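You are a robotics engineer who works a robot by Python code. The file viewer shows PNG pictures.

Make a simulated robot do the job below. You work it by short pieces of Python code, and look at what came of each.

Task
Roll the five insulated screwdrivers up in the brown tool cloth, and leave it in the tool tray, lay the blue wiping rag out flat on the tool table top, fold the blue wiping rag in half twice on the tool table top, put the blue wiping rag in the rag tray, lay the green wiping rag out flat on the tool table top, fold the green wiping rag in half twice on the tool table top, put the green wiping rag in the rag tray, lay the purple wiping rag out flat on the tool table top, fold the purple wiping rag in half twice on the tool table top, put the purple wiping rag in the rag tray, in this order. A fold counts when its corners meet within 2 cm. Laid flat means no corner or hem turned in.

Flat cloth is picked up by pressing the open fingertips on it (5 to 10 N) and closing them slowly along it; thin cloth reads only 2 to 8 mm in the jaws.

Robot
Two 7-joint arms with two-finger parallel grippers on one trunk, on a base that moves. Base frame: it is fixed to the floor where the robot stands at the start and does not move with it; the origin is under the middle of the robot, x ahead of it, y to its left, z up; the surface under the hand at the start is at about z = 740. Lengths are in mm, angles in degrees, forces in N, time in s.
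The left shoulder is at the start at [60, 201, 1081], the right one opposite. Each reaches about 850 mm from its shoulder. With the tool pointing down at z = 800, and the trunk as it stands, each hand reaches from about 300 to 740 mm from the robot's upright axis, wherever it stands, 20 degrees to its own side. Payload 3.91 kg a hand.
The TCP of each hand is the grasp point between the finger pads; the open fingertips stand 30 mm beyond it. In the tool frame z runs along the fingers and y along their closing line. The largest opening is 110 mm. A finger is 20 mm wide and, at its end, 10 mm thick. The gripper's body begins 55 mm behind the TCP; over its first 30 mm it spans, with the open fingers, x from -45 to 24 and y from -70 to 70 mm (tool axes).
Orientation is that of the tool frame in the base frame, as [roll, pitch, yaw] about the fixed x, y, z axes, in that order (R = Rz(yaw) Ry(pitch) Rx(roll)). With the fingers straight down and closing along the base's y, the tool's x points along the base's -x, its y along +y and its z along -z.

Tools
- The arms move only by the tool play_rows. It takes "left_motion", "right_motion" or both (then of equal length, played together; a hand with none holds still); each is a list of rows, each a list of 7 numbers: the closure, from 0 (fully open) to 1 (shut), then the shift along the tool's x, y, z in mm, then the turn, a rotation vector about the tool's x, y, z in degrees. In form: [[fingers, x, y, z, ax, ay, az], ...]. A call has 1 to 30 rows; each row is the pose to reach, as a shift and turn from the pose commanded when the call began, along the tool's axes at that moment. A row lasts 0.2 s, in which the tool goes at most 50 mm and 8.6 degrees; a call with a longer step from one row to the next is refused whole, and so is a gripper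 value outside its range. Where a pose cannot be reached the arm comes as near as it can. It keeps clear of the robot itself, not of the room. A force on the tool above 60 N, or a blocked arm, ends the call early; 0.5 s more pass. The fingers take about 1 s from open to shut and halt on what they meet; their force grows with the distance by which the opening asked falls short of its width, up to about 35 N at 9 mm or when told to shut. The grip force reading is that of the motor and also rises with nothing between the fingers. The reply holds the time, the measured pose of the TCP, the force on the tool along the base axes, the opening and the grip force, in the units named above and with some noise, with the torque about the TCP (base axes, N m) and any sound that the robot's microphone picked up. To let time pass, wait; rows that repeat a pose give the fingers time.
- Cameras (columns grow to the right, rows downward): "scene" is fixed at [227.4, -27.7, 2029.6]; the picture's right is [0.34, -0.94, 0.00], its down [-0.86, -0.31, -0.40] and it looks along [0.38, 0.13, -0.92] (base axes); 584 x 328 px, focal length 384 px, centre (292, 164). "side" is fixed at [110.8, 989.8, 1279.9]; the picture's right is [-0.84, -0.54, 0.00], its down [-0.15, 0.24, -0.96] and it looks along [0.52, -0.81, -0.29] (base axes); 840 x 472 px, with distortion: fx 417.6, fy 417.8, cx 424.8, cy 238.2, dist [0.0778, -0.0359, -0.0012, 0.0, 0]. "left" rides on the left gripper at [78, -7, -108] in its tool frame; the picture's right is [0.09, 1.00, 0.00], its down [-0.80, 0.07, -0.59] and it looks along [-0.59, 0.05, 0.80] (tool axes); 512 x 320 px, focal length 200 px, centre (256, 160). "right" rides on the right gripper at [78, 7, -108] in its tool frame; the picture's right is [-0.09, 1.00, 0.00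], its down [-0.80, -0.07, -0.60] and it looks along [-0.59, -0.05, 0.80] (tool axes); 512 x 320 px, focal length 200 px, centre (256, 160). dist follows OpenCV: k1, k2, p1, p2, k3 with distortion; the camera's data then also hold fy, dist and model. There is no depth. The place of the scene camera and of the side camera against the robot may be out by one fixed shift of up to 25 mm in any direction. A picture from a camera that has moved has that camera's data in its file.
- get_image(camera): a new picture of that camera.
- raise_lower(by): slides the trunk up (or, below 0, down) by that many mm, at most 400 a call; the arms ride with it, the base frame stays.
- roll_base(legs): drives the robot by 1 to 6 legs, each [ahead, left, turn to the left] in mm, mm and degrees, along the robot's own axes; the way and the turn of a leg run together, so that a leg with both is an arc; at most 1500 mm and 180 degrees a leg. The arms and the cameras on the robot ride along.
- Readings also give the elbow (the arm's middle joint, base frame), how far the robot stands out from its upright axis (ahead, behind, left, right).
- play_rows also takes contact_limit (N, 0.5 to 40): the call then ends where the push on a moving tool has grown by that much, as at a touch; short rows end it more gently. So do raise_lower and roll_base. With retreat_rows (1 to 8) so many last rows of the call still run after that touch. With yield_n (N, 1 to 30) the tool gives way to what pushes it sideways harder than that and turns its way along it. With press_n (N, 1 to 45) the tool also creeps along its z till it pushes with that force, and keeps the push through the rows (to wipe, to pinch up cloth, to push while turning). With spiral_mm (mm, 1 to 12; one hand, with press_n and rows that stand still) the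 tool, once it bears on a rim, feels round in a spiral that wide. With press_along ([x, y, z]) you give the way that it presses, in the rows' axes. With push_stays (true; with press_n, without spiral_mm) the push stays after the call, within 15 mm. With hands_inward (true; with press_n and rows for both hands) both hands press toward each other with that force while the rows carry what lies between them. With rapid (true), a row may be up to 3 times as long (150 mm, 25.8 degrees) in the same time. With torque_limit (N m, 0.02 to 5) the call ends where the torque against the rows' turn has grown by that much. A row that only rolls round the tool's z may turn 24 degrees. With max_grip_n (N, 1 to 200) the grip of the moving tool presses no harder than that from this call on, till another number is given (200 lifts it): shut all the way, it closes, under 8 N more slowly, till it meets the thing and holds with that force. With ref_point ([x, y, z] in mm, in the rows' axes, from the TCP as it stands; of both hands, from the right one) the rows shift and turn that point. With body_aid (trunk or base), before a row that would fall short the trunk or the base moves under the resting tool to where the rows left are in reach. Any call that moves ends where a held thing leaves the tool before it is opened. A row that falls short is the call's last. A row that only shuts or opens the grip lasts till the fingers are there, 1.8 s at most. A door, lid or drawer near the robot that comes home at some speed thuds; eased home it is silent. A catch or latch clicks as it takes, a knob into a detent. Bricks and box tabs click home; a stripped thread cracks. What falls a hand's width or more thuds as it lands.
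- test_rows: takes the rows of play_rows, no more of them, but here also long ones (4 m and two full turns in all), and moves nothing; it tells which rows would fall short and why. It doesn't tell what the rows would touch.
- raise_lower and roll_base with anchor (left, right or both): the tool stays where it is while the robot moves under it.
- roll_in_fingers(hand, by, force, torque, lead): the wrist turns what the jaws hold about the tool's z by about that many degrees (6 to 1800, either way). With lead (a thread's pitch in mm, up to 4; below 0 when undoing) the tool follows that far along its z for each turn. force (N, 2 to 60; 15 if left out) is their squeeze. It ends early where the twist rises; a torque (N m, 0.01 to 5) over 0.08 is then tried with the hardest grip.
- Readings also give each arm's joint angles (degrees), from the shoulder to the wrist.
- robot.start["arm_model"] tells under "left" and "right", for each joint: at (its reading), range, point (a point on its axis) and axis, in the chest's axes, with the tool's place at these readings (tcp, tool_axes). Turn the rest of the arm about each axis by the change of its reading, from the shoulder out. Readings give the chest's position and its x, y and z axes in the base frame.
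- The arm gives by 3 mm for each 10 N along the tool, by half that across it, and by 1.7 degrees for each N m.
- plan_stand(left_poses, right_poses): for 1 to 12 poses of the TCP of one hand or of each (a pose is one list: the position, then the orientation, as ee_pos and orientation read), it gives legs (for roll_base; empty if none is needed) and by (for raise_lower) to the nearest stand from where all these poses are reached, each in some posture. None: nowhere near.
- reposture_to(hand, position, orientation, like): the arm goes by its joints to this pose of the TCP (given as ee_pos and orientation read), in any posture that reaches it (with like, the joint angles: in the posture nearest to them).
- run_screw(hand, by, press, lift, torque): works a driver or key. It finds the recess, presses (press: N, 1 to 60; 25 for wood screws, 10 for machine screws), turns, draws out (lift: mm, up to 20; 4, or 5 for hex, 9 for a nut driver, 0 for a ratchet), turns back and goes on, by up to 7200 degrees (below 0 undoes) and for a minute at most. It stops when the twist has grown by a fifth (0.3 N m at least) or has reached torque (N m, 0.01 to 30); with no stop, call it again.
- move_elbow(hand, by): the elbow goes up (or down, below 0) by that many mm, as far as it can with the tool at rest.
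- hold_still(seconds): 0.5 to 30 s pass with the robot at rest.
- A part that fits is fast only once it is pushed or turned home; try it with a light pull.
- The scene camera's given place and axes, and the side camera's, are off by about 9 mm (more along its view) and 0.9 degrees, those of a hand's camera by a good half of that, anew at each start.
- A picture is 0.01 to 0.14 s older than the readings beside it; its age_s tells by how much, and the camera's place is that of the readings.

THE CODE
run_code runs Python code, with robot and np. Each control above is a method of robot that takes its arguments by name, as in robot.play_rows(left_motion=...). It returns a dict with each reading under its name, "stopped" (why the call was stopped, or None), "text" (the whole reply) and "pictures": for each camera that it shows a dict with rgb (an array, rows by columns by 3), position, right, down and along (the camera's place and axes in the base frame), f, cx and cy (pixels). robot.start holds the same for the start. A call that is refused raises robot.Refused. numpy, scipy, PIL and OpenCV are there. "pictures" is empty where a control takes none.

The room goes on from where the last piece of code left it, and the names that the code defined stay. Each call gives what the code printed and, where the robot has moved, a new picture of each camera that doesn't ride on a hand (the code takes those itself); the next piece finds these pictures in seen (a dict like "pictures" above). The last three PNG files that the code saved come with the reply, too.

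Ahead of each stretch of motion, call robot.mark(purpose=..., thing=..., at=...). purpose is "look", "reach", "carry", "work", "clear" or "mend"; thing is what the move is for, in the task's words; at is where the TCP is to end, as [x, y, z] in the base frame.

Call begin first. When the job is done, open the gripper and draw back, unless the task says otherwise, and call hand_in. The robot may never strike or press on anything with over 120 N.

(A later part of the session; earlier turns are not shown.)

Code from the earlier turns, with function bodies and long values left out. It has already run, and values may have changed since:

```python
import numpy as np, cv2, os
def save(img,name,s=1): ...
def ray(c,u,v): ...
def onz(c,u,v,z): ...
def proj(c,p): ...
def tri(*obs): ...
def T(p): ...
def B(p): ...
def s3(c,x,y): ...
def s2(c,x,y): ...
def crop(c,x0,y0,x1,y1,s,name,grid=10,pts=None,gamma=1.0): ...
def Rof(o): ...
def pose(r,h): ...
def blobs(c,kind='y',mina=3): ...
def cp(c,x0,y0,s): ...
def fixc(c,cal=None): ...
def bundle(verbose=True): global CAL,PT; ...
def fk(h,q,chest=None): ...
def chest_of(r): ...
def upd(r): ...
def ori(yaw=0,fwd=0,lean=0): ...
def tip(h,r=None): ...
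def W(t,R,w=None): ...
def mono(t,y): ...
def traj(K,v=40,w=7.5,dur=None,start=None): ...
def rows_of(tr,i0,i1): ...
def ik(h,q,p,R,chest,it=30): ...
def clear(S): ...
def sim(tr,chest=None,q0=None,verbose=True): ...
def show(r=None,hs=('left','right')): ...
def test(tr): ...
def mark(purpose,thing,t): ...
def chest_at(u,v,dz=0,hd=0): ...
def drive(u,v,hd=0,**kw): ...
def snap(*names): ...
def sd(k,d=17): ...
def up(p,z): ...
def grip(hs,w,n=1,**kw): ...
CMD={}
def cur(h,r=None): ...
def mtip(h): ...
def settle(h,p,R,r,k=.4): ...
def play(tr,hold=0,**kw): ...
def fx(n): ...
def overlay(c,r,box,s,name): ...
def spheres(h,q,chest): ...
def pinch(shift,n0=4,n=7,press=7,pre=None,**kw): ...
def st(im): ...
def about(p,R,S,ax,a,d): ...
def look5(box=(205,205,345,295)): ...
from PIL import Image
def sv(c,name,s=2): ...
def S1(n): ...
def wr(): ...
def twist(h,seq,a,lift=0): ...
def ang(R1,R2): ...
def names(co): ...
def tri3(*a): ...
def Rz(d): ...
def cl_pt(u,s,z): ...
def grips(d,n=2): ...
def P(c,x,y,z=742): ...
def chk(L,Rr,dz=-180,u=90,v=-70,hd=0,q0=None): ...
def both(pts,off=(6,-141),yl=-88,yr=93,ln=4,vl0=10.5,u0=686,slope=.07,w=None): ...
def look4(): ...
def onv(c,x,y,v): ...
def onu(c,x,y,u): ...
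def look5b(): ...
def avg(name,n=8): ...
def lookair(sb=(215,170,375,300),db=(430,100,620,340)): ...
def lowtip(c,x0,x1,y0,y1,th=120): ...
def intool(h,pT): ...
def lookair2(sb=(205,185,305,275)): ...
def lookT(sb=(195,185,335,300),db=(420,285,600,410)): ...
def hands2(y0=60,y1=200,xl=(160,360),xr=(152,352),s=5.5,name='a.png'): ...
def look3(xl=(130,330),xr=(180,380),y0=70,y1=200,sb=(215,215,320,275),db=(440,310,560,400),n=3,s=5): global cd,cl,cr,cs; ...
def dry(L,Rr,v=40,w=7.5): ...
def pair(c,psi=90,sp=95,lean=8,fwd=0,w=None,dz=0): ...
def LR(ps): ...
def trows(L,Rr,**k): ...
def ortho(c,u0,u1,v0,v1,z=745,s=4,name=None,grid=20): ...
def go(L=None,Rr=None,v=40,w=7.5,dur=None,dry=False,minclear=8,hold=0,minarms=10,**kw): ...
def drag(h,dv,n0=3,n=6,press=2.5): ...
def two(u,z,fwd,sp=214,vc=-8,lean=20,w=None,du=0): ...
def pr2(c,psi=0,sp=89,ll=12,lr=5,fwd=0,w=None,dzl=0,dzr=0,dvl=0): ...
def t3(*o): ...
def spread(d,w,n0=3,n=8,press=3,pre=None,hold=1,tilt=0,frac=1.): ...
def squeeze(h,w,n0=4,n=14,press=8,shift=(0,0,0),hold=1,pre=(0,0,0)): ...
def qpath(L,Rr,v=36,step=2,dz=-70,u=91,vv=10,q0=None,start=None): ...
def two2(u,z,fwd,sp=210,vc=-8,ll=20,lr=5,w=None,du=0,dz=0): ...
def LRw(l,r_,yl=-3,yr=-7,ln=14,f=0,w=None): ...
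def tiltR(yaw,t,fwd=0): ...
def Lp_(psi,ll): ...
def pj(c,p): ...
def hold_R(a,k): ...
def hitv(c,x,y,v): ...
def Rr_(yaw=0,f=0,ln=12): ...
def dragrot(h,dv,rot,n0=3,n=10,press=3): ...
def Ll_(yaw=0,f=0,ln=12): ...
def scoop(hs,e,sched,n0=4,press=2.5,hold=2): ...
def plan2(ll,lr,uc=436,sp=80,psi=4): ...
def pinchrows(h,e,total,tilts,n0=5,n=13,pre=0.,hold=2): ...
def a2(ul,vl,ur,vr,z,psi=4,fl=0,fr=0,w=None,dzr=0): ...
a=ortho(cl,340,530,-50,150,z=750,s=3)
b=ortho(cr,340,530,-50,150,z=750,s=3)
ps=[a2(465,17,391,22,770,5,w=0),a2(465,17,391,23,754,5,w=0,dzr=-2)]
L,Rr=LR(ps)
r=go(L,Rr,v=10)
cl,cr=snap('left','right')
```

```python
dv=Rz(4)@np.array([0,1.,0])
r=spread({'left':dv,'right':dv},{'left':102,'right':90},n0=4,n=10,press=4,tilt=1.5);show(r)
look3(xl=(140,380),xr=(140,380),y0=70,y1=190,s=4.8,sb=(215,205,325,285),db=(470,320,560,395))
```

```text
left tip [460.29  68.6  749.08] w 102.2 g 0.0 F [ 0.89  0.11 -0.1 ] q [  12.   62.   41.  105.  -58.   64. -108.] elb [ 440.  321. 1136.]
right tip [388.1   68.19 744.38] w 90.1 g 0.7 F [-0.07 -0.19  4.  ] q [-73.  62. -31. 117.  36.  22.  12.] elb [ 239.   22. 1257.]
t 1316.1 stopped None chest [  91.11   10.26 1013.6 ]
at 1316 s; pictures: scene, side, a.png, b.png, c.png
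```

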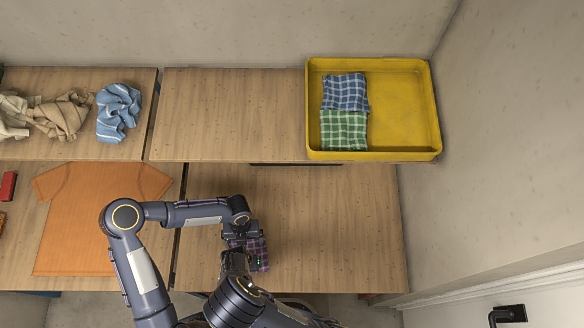

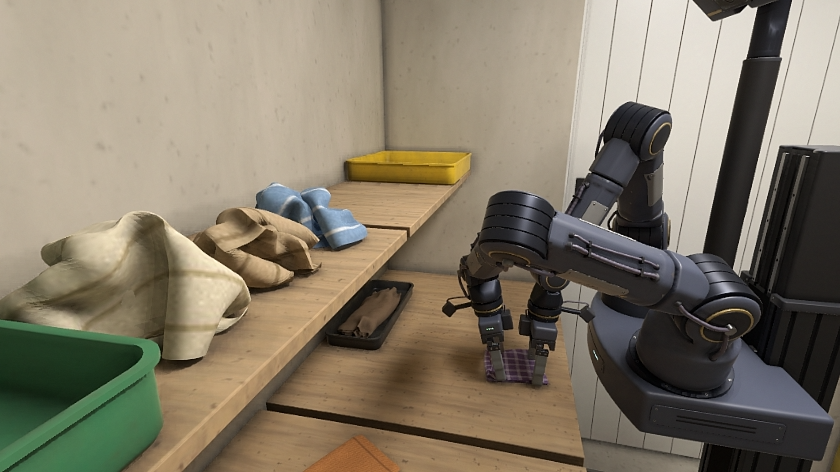

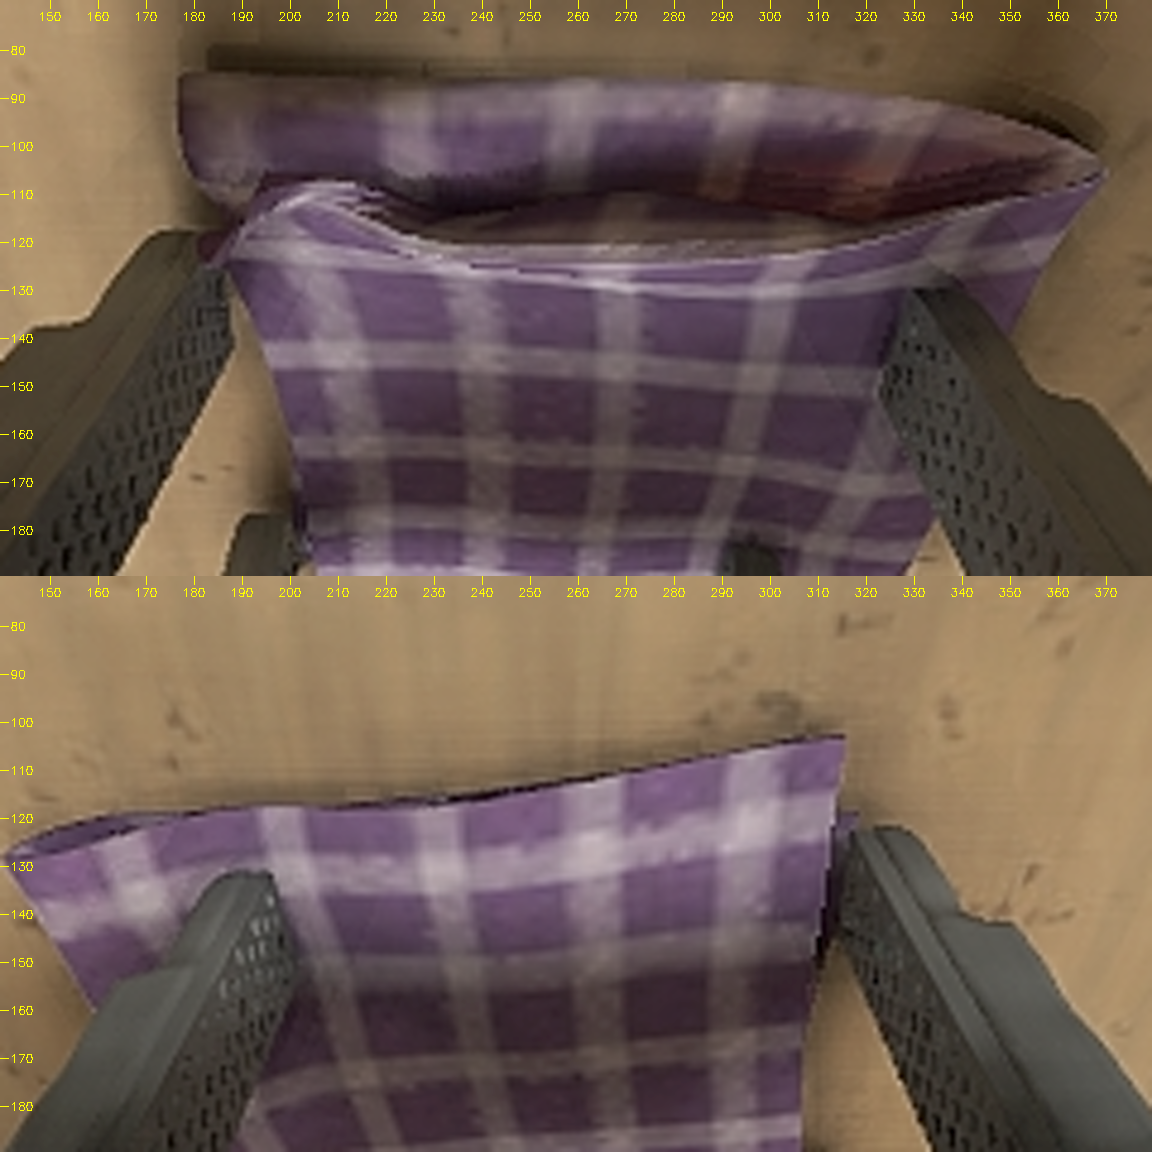

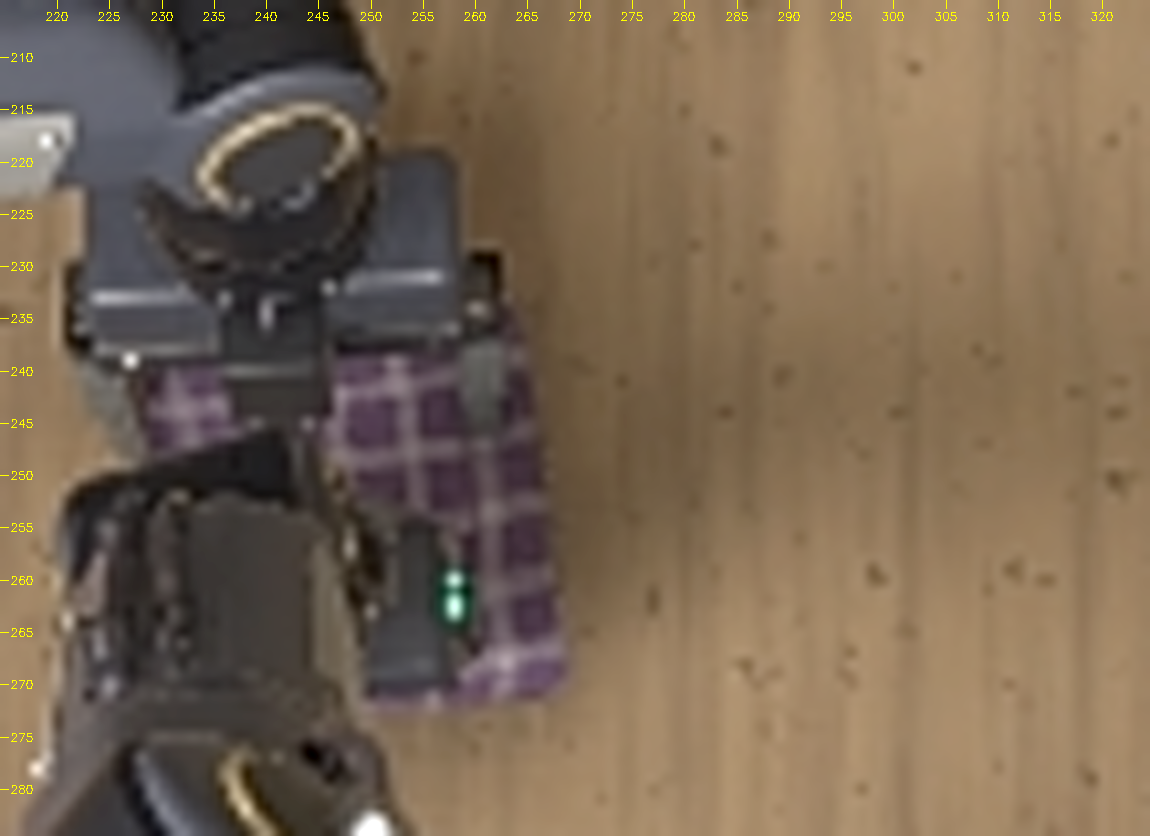

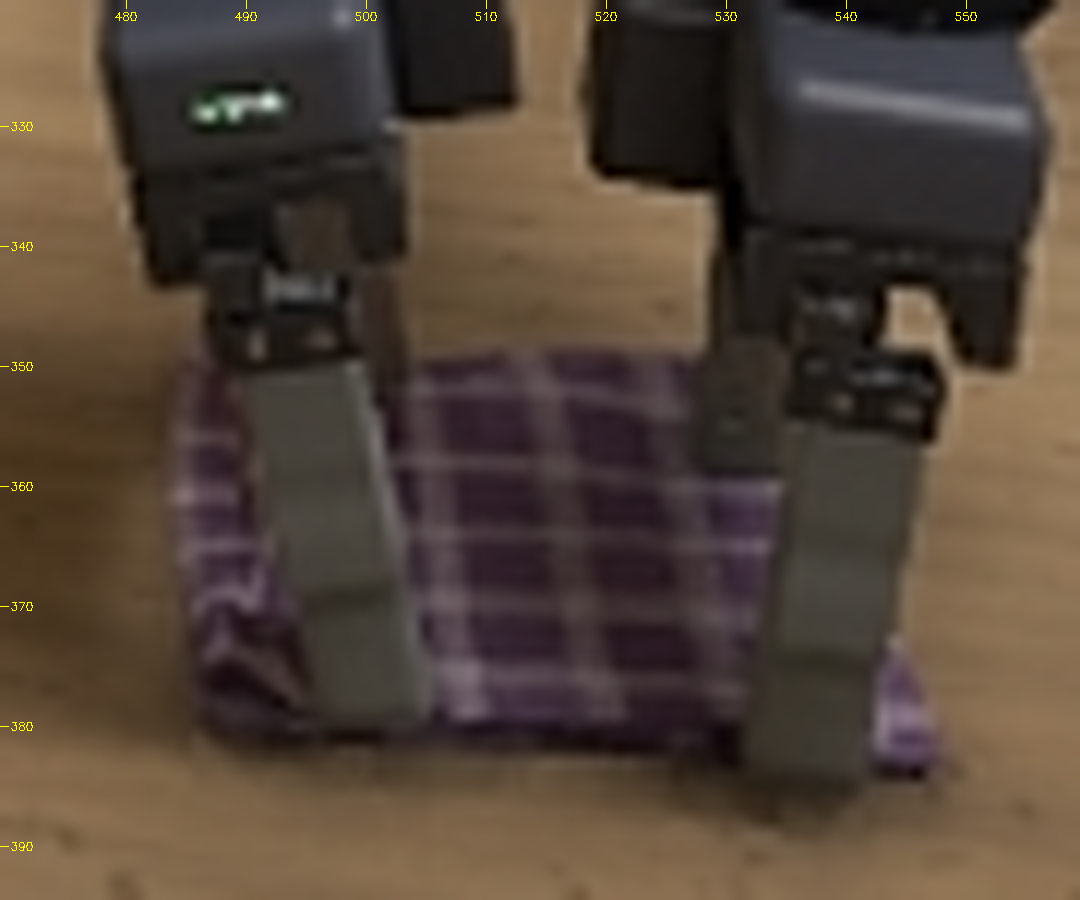

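```python
tl=tip('left');tr_=tip('right')
L=[W(tl+[4,3,20],CMD['left'][1],104),W((468,92,800),Rz(15)@CMD['left'][1],80),W((460,140,830),ori(-140,-3,-6),60)]
Rr=[W(tr_+[-1,3,20],CMD['right'][1],92),W((390,66,788),ori(6,5,1),80),W((396,52,796),ori(6,7,2),70)]
dry(L,Rr,v=16)
mark('clear','purple wiping rag',(392,52,826))
r=go(L,Rr,v=[12,18,18],hold=3);show(r)
cl,cr,cs,cd=[avg(k,6) for k in('left','right','scene','side')]
crop(cr,160,70,340,200,6.4,'a.png',grid=10,gamma=.8);crop(cd,478,340,555,392,15,'b.png',grid=5,gamma=.8);crop(cl,200,40,440,220,4.8,'c.png',grid=10,gamma=.7)
```

```text
sim left rows 9 clear (65, 'wrist-shelf', 5) ikerr 0.3 q [ 25.  37.  45. 119. -51.  53. -86.] elbow [ 335.  386. 1235.]
 sim right rows 9 clear (84, 'body-table', 0) ikerr 0.3 q [-78.  54. -38. 121.  32.  25.  13.] elbow [ 207.   -9. 1292.]
 arms (22, 'body/body', 6)
left tip [459.73 138.38 830.4 ] w 59.7 g 0.1 F [-0.58  1.06 -0.3 ] q [ 24.  37.  44. 119. -50.  53. -86.] elb [ 334.  386. 1236.]
right tip [395.06  53.03 796.45] w 69.8 g 0.2 F [-0.9   0.75  0.5 ] q [-78.  53. -38. 122.  32.  25.  13.] elb [ 211.  -12. 1294.]
t 1319.2 stopped None chest [  91.17   10.45 1013.6 ]
at 1319 s; pictures: scene, side, a.png, b.png, c.png
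```

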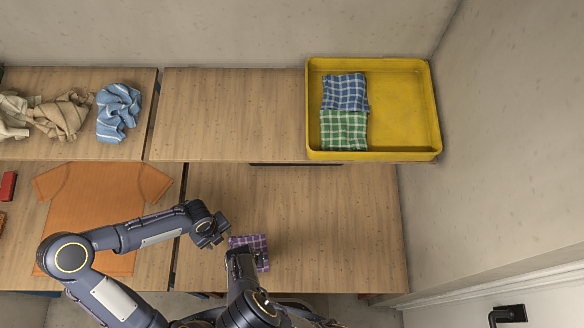

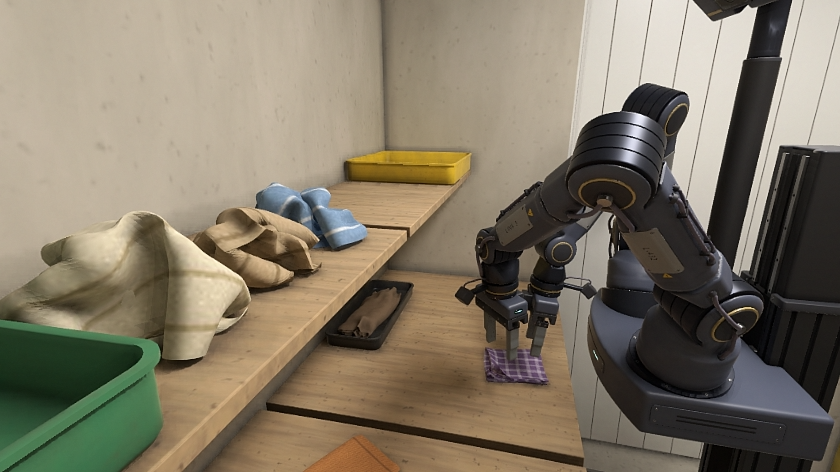

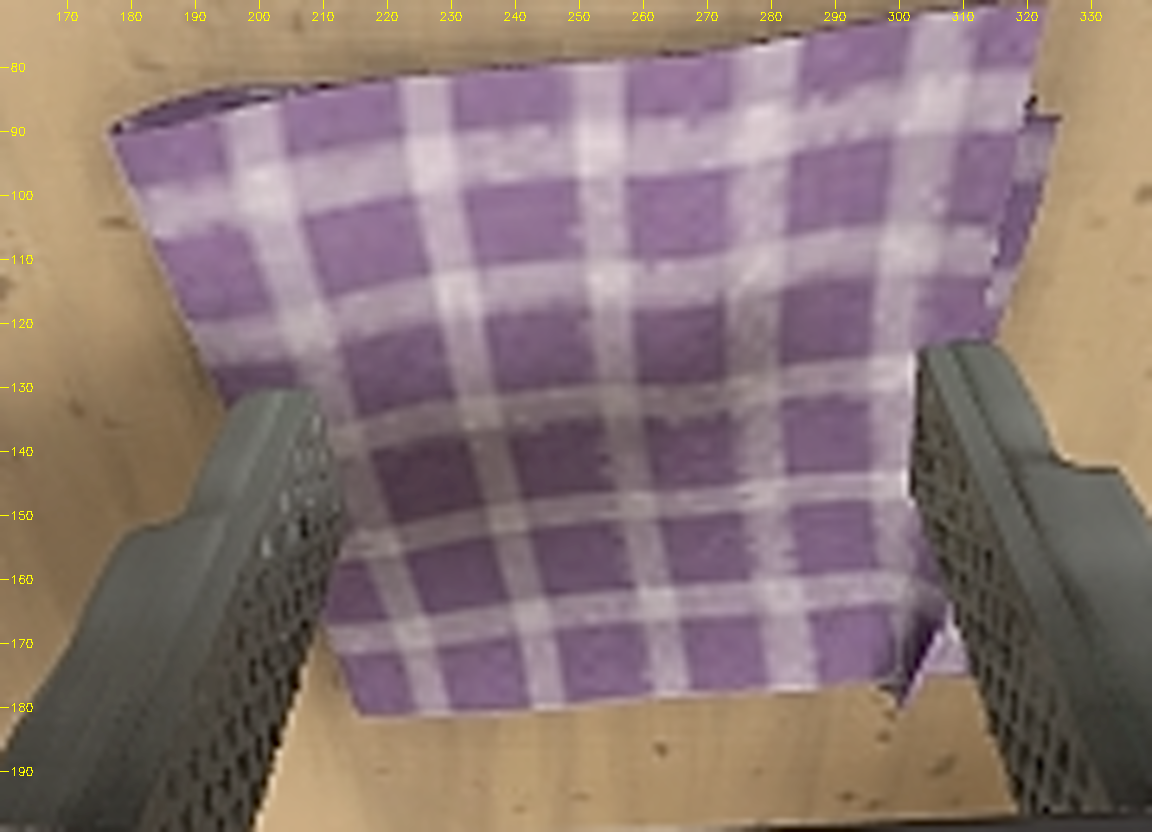

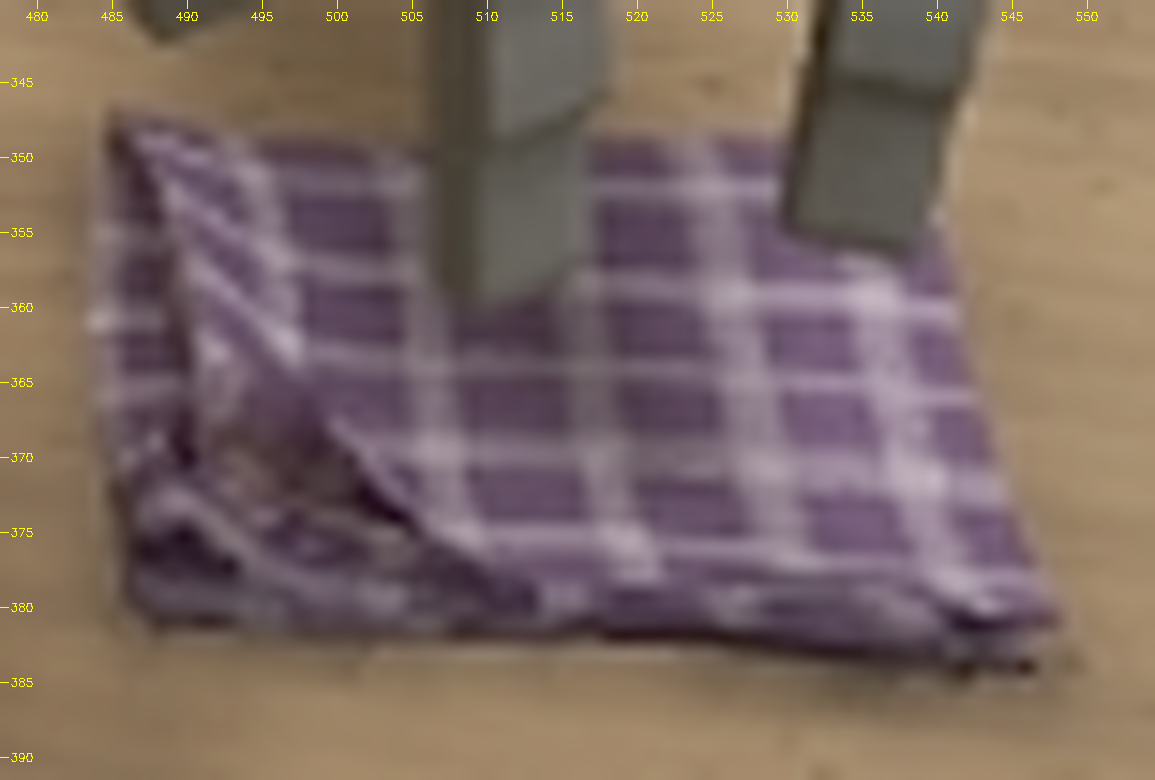

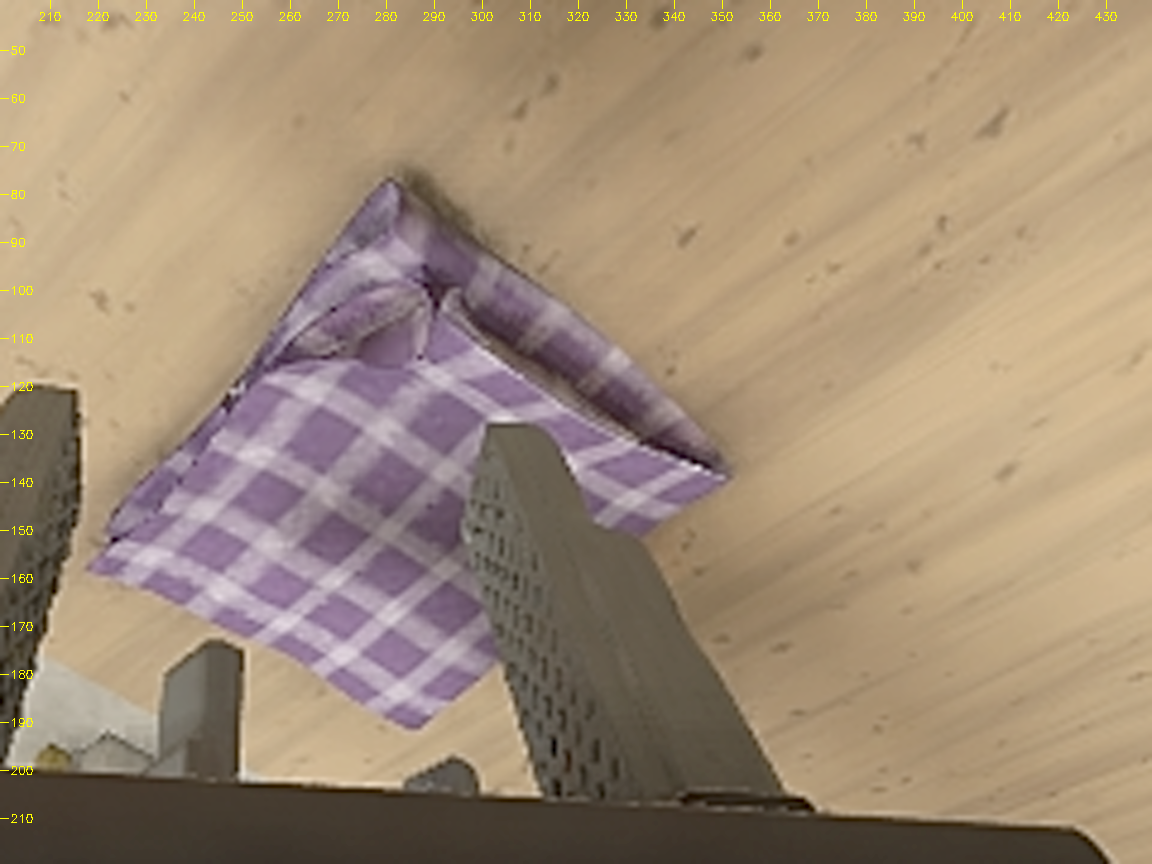

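```python
crop(cl,245,68,315,128,16,'a.png',grid=5,gamma=.7);crop(cl,208,125,258,170,20,'b.png',grid=5,gamma=.7);crop(cr,295,60,340,125,16,'c.png',grid=5,gamma=.7)
print('top NR',t3((cr,322.5,69.5),(cd,548.5,381)),t3((cl,217.5,158),(cd,548.5,381)))
print('NL',P(cd,547,384,742),P(cl,220.5,153,742))
print('FL',t3((cr,325,88),(cl,222.5,148)))
for z in(750,756,762): print(z,P(cl,281,77,z),P(cl,289,103,z),P(cl,287,115,z),P(cl,293,100,z))
```

```text
top NR (array([358. , 108.6, 751.4]), [0.7, 0.7]) (array([359.1, 106.8, 749.6]), [1.0, 1.0])
NL [360.8 105.6 742. ] [364.2 106.5 742. ]
FL (array([375.6, 114.4, 747.9]), [2.3, 2.3])
750 [489.1 128.3 750. ] [477.2 100.8 750. ] [466.4  90.9 750. ] [482.4 100.4 750. ]
756 [490.  130.6 756. ] [478.5 103.8 756. ] [468.   94.2 756. ] [483.5 103.5 756. ]
762 [490.9 132.8 762. ] [479.7 106.9 762. ] [469.6  97.6 762. ] [484.6 106.5 762. ]
at 1319 s; pictures: a.png, b.png, c.png
```

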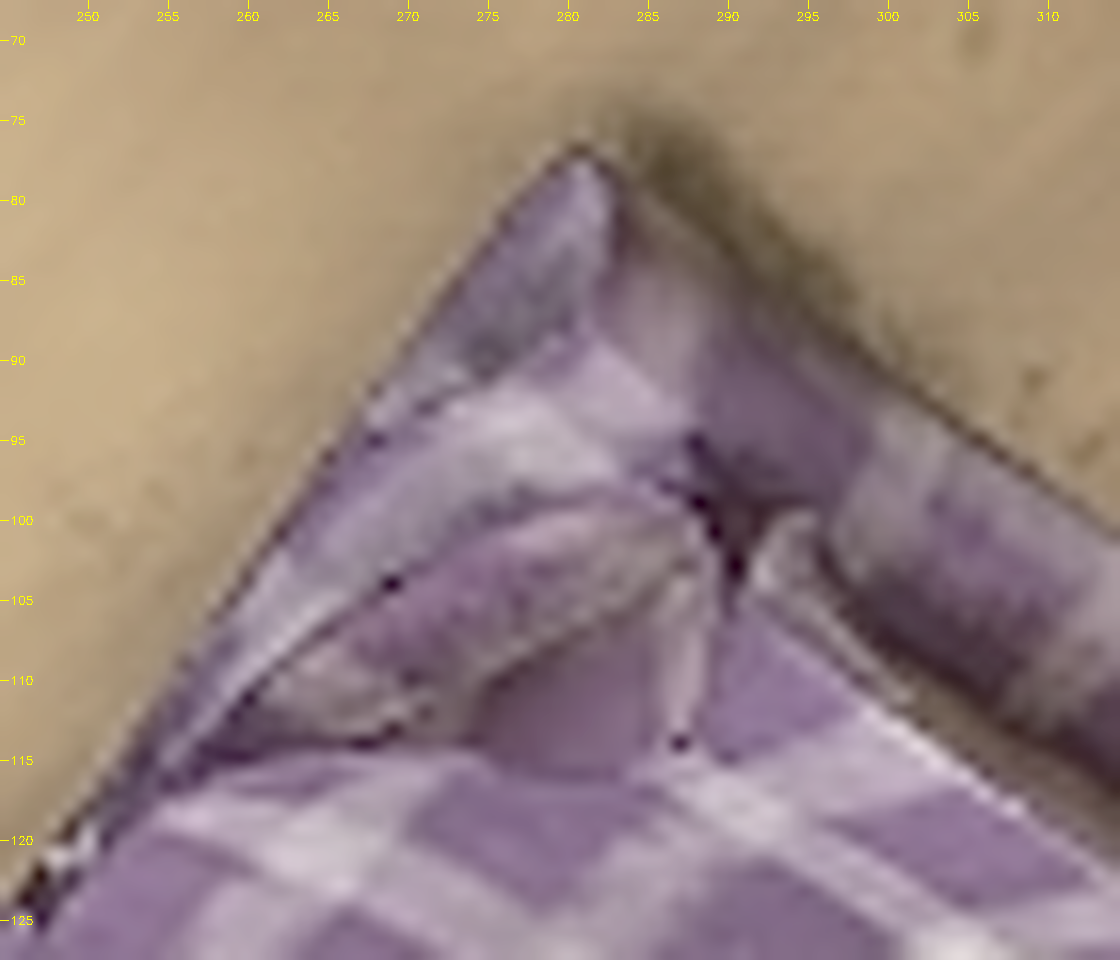

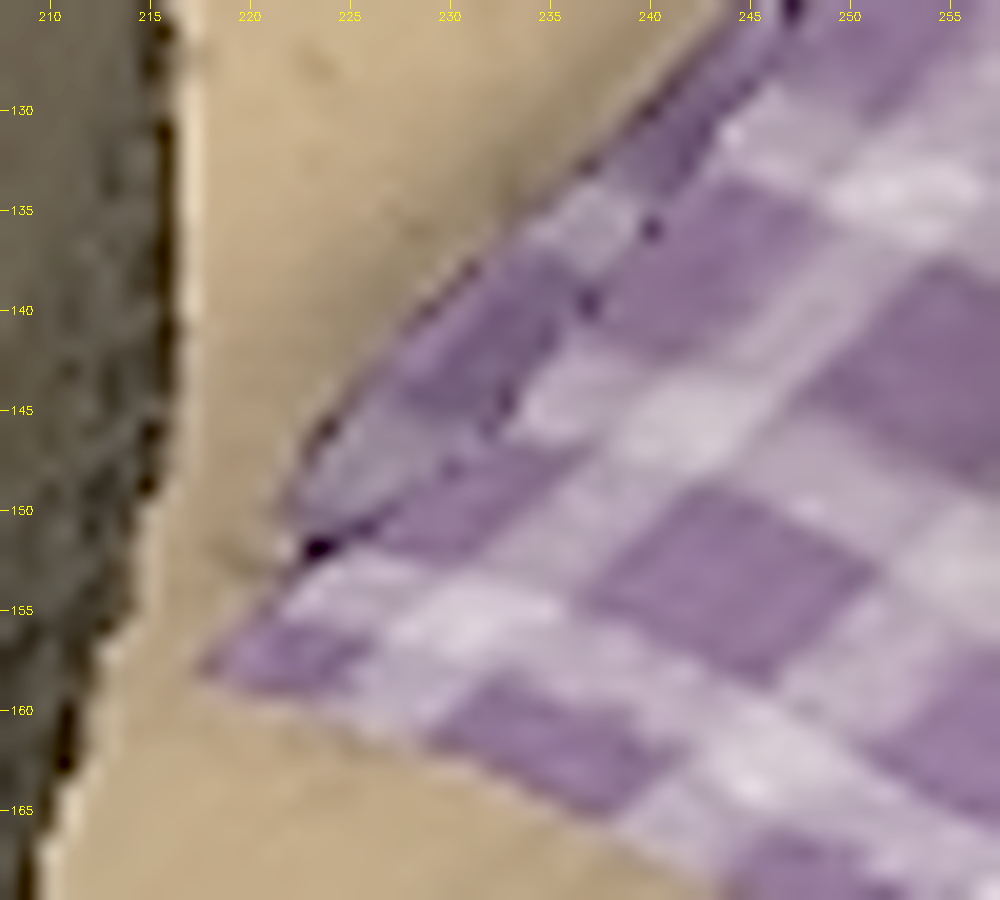

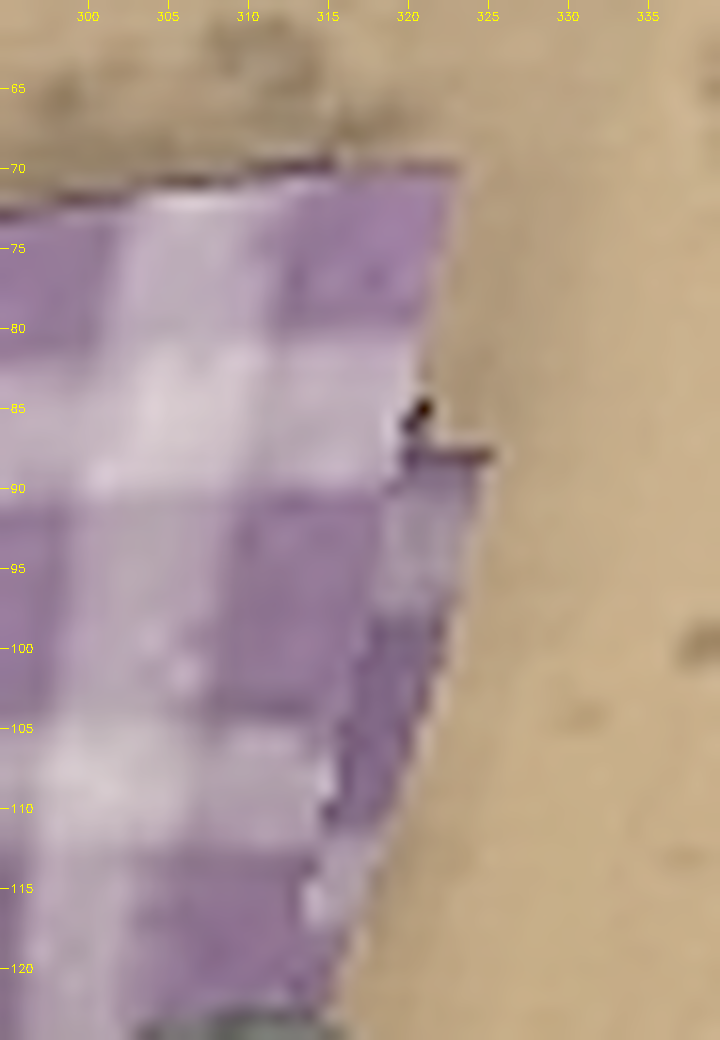

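```python
Rp=ori(-165,-9,3)
L=[W((466,96,795),ori(-158,-8,0),0),W((470,92,778),Rp,0),W((479,106,757),Rp,0)]
dry(L,None,v=12)
mark('work','purple wiping rag',(481,106,778))
r=go(L,None,v=[10,8,8]);show(r)
r=squeeze('left',0,n0=5,n=2,press=9,shift=(1,3,0),hold=3);show(r)
L=[W(tip('left')+[1,3,18],CMD['left'][1],0),W((470,135,815),ori(-145,-4,-5),30)]
r=go(L,None,v=[10,18],hold=4);show(r)
cl,cr,cs,cd=[avg(k,6) for k in('left','right','scene','side')]
crop(cr,160,60,340,200,6,'a.png',grid=10,gamma=.8);crop(cd,478,340,555,392,15,'b.png',grid=5,gamma=.8);crop(cl,200,50,380,200,6,'c.png',grid=10,gamma=.7)
```

```text
sim left rows 10 clear (84, 'wrist-shelf', 5) ikerr 0.2 q [  13.   57.   38.  107.  -61.   62. -100.] elbow [ 425.  335. 1165.]
 arms (13, 'body/body', 5)
left tip [479.21 106.41 756.11] w 0.2 g 25.0 F [ 0.54  0.02 -0.6 ] q [  13.   57.   38.  107.  -61.   62. -100.] elb [ 426.  338. 1161.]
right tip [395.12  52.9  796.45] w 69.8 g 0.0 F [ 0.81 -0.4   0.2 ] q [-78.  53. -38. 122.  32.  25.  13.] elb [ 208.  -10. 1292.]
t 1322.6 stopped None chest [  89.77    9.78 1012.6 ]
left tip [479.59 109.83 744.5 ] w 0.2 g 24.0 F [-0.  -1.8  7.1] q [  13.   58.   37.  107.  -62.   61. -100.] elb [ 427.  333. 1160.]
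right tip [394.96  52.75 796.35] w 69.8 g 0.0 F [ 0.05 -0.76  0.1 ] q [-78.  53. -38. 122.  32.  25.  13.] elb [ 208.  -10. 1292.]
t 1324.9 stopped None chest [  89.51    9.66 1012.6 ]
left tip [469.18 134.56 811.38] w 30.0 g 0.0 F [-0.41  0.04  0.3 ] q [ 22.  42.  42. 116. -53.  54. -89.] elb [ 355.  377. 1220.]
right tip [395.06  53.03 796.55] w 69.8 g 0.0 F [-1.12 -0.77  1.  ] q [-78.  53. -38. 122.  32.  25.  13.] elb [ 208.  -10. 1292.]
t 1327.2 stopped None chest [  89.71    9.91 1012.6 ]
at 1327 s; pictures: scene, side, a.png, b.png, c.png
```

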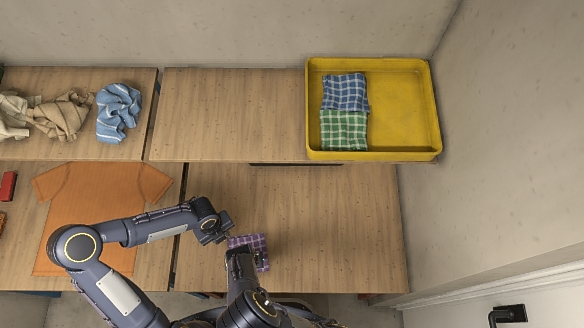

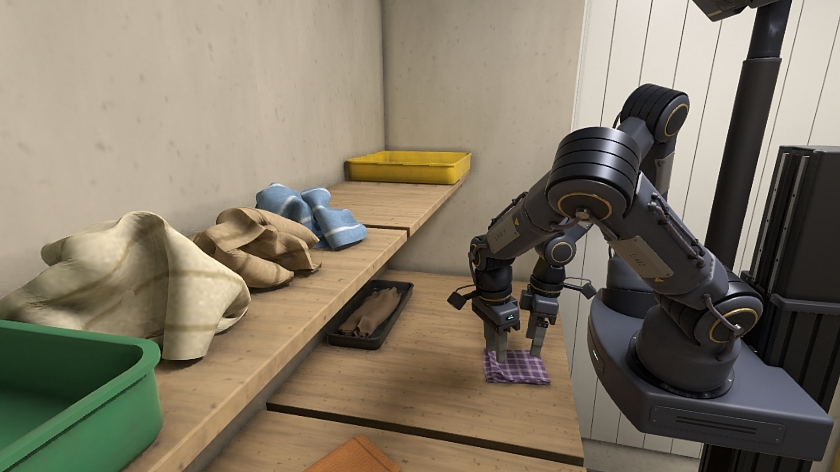

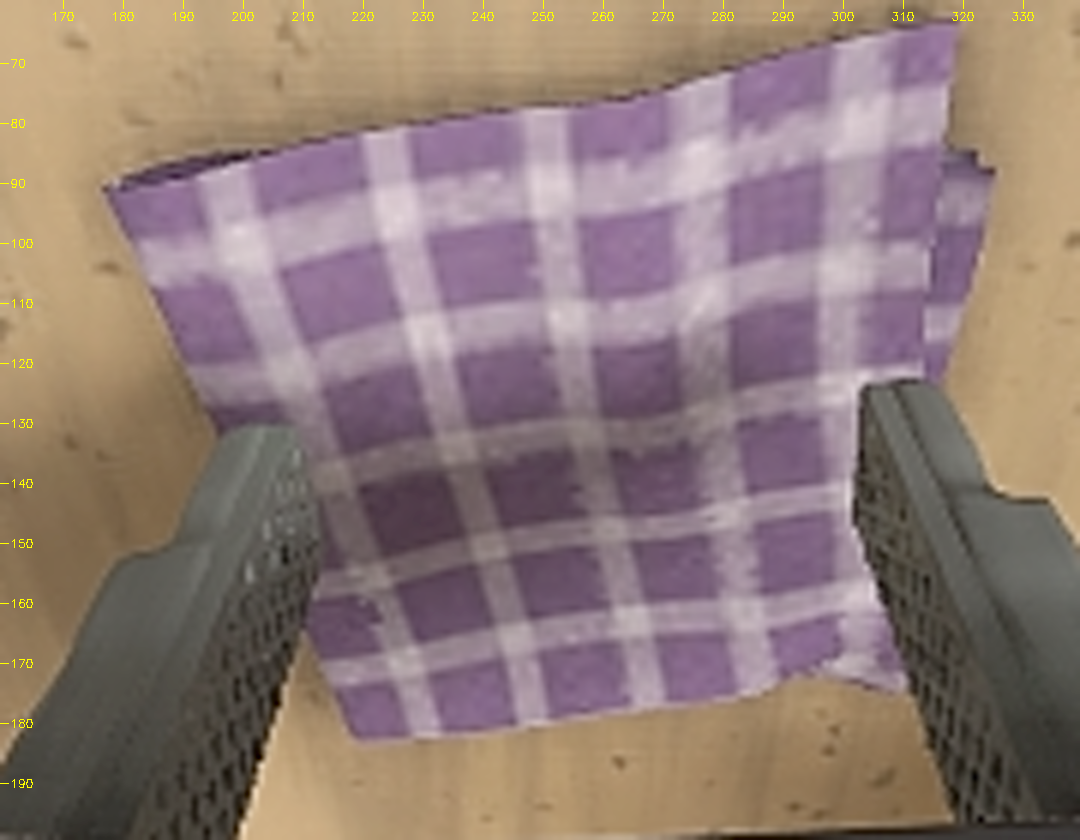

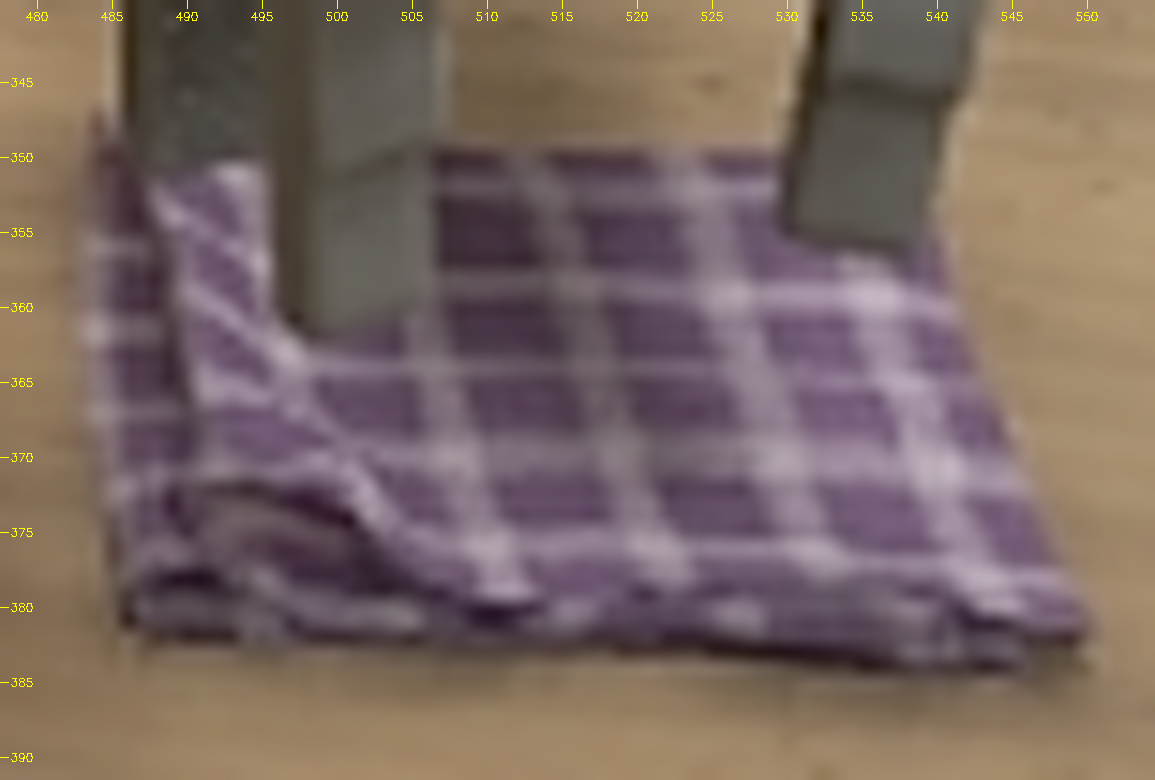

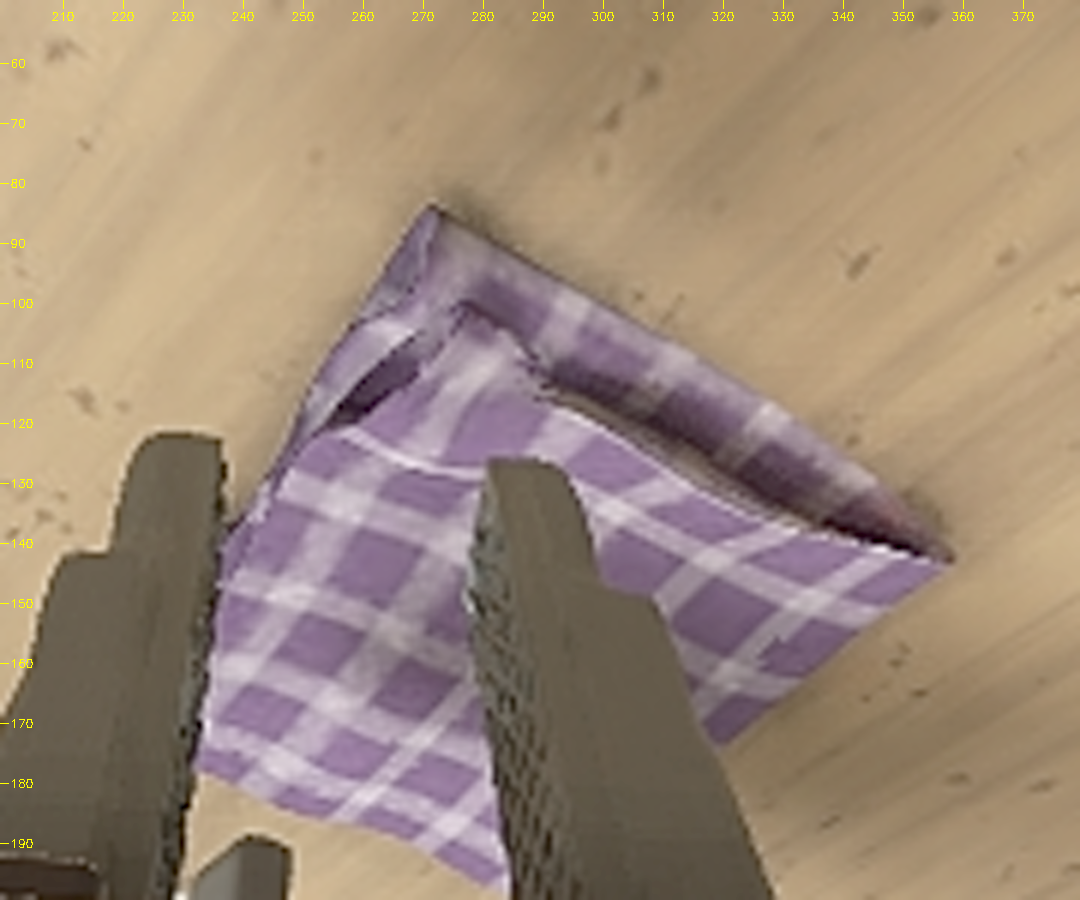

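```python
A=t3((cl,277,100),(cd,489.3,373));Bq=t3((cl,271.5,84),(cd,485.8,379.5));print('far',A,Bq,np.linalg.norm(A[0]-Bq[0]))
NRt=t3((cr,319,63.5),(cd,550.3,382));print('NR',NRt)
print('FL',[P(cr,325,88,z) for z in(745,748)],'FR?',P(cr,322.5,85,748),'NL',P(cd,546,384,742))
print('FL tri',t3((cr,325,88),(cd,540,382.5)))
crop(cr,295,55,340,120,16,'a.png',grid=5,gamma=.7);crop(cd,525,370,556,390,34,'b.png',grid=5,gamma=.7)
```

```text
far (array([482.1, 120. , 756.3]), [1.7, 1.7]) (array([487.9, 131.6, 747.5]), [1.4, 1.4]) 15.672906558772006
NR (array([354.2, 105.8, 748. ]), [0.4, 0.4])
FL [array([375.6, 117.4, 745. ]), array([374.3, 116.2, 748. ])] FR? [371.6 113.2 748. ] NL [362.8 106.1 742. ]
FL tri (array([374.8, 115.5, 749.2]), [1.0, 1.0])
at 1327 s; pictures: a.png, b.png
```

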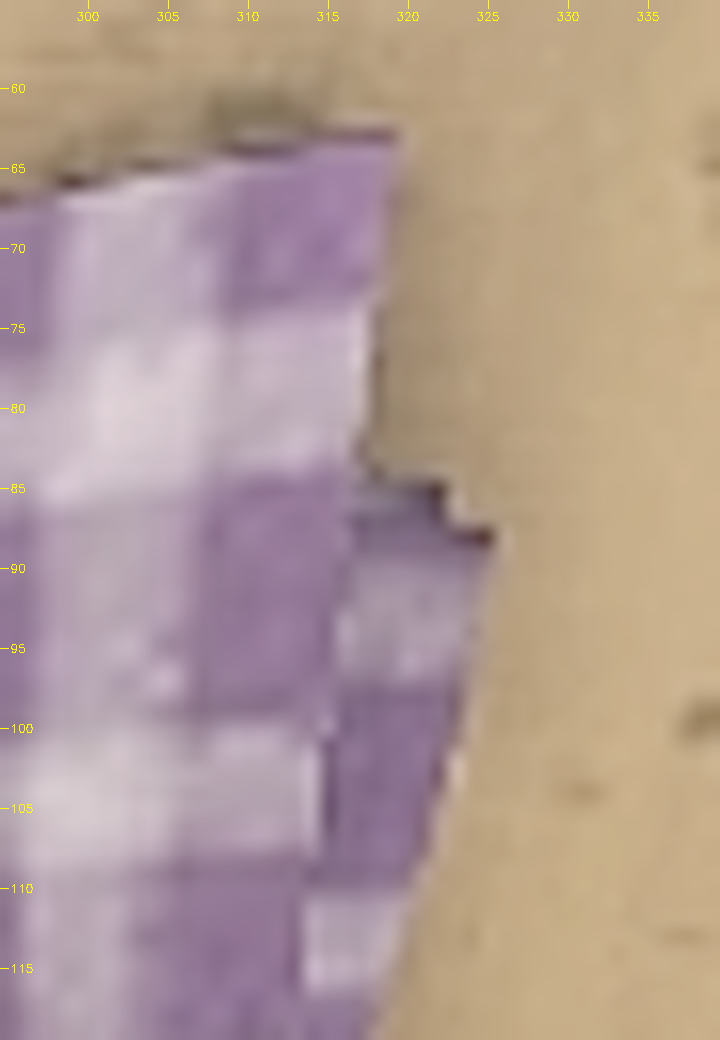

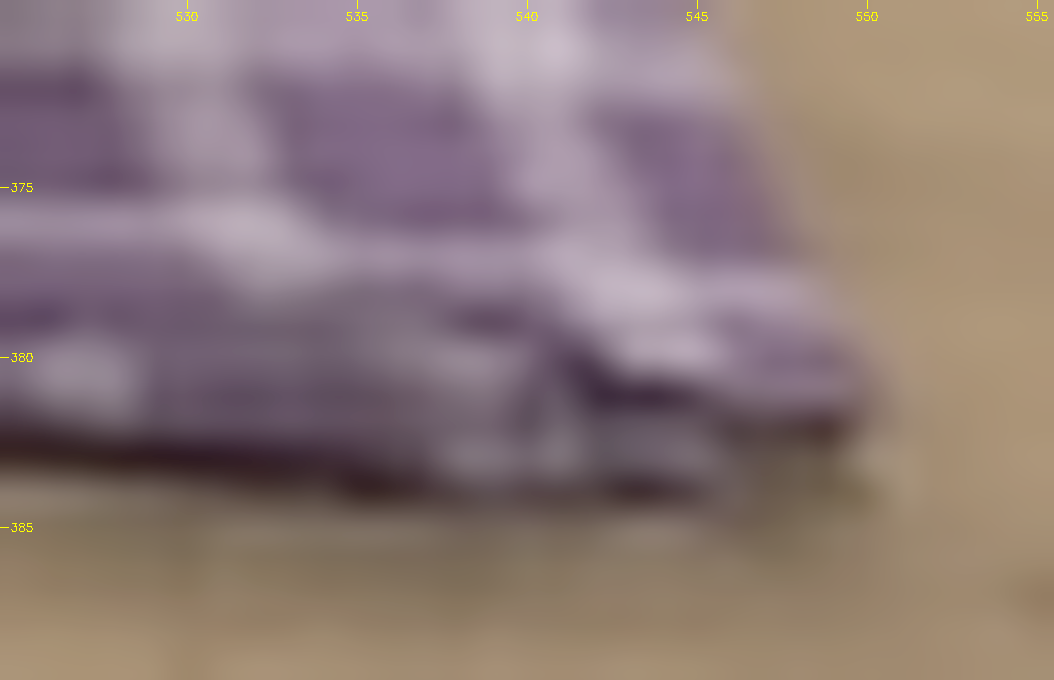

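```python
Rn=ori(-174,-3,0)
L=[W((420,135,800),ori(-158,-3,-3),10),W((355,110,785),Rn,0),W((336,90,762),Rn,0),W((338,89,746.5),Rn,0)]
Rr=[W((405,20,800),ori(6,8,2),62),W((425,-30,802),ori(6,10,2),55),W((436,-55,802),ori(6,11,3),50),W((438,-60,802),ori(6,11,3),50)]
dry(L,Rr,v=18);trows(L,Rr,v=18)
```

```text
sim left rows 11 clear (86, 'wrist-shelf', 0) ikerr 0.1 q [  4.  52.  35. 137. -81.  45. -70.] elbow [ 414.  303. 1199.]
 sim right rows 11 clear (135, 'body-table', 0) ikerr 0.3 q [-60.  42. -41. 131.  25.  14.  -4.] elbow [ 261.  -91. 1315.]
 arms (-30, 'body/body', 5)
every row is in reach
at 1327 s; pictures: scene, side
```

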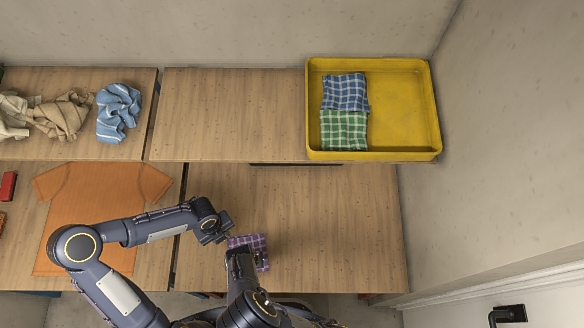

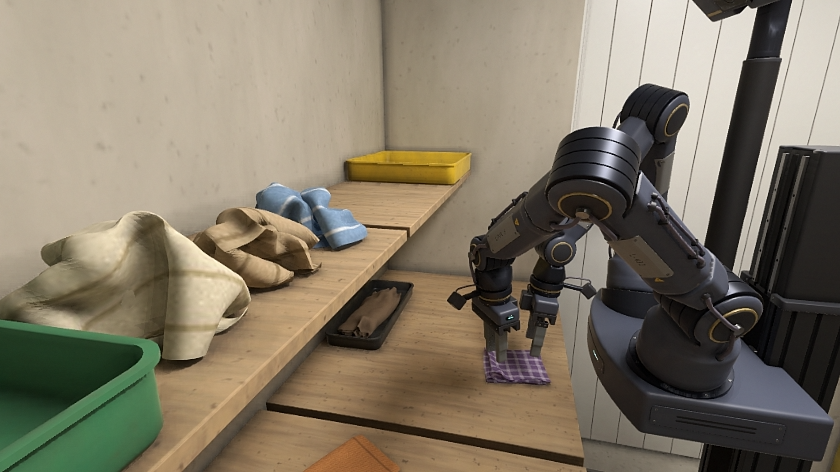

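```python
L=[W((440,158,808),ori(-152,-3,-4),15),W((365,140,790),ori(-168,-3,-2),0),W((336,94,764),Rn,0),W((338,89,746.5),Rn,0)]
Rr=[W((402,-15,802),ori(6,8,4),62),W((422,-70,804),ori(6,10,5),55),W((434,-92,804),ori(6,11,5),50),W((436,-95,804),ori(6,11,5),50)]
dry(L,Rr,v=18);dry(L+[W((356,93,746),Rn,0)],Rr+[Rr[-1]],v=18)
```

```text
sim left rows 14 clear (86, 'wrist-shelf', 0) ikerr 0.2 q [  5.  52.  35. 137. -81.  45. -70.] elbow [ 414.  304. 1198.]
 sim right rows 14 clear (135, 'body-table', 0) ikerr 0.2 q [-52.  36. -39. 134.  23.  11. -11.] elbow [ 273. -137. 1322.]
 arms (29, 'body/body', 0)
 sim left rows 15 clear (86, 'wrist-shelf', 0) ikerr 0.3 q [  7.  52.  35. 135. -79.  46. -76.] elbow [ 411.  314. 1197.]
 sim right rows 15 clear (135, 'body-table', 0) ikerr 0.2 q [-52.  36. -39. 134.  23.  11. -11.] elbow [ 273. -137. 1322.]
 arms (29, 'body/body', 0)
at 1327 s; pictures: none, as the robot has not moved
```

```python
mark('work','purple wiping rag',(357,93,776))
r=go(L,Rr,v=[18,20,18,10],hold=1);show(r)
c0=snap('left','side')
r=go([W((357,93,746.5),Rn,0)],None,v=3.5,hold=2);show(r)
cl,cr,cs,cd=[avg(k,5) for k in('left','right','scene','side')]
Image.fromarray(np.vstack([crop(c0[0],190,70,330,150,7.5,None,grid=10,gamma=.7),crop(cl,190,70,330,150,7.5,None,grid=10,gamma=.7)])).save('a.png')
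Image.fromarray(np.vstack([crop(c0[1],505,362,570,392,16,None,grid=5,gamma=.7),crop(cd,505,362,570,392,16,None,grid=5,gamma=.7)])).save('b.png')
```

```text
left tip [340.14  88.01 745.05] w 0.0 g 27.4 F [0.01 0.32 0.3 ] q [  4.  53.  35. 137. -81.  45. -70.] elb [ 421.  301. 1194.]
right tip [436.68 -95.87 803.78] w 50.1 g 0.0 F [-0.37 -1.04 -0.1 ] q [-51.  36. -39. 135.  21.  11. -10.] elb [ 280. -142. 1319.]
t 1331.0 stopped None chest [  89.76    9.47 1012.4 ]
left tip [357.62  93.89 746.35] w 0.0 g 27.0 F [-0.34  0.23  0.  ] q [  7.  52.  36. 134. -79.  46. -75.] elb [ 416.  316. 1193.]
right tip [436.8  -95.81 803.78] w 50.1 g 0.0 F [-0.86 -0.33  0.1 ] q [-51.  36. -38. 135.  21.  11. -10.] elb [ 277. -144. 1321.]
t 1332.9 stopped None chest [  89.8     9.56 1013.1 ]
at 1333 s; pictures: scene, side, a.png, b.png
```

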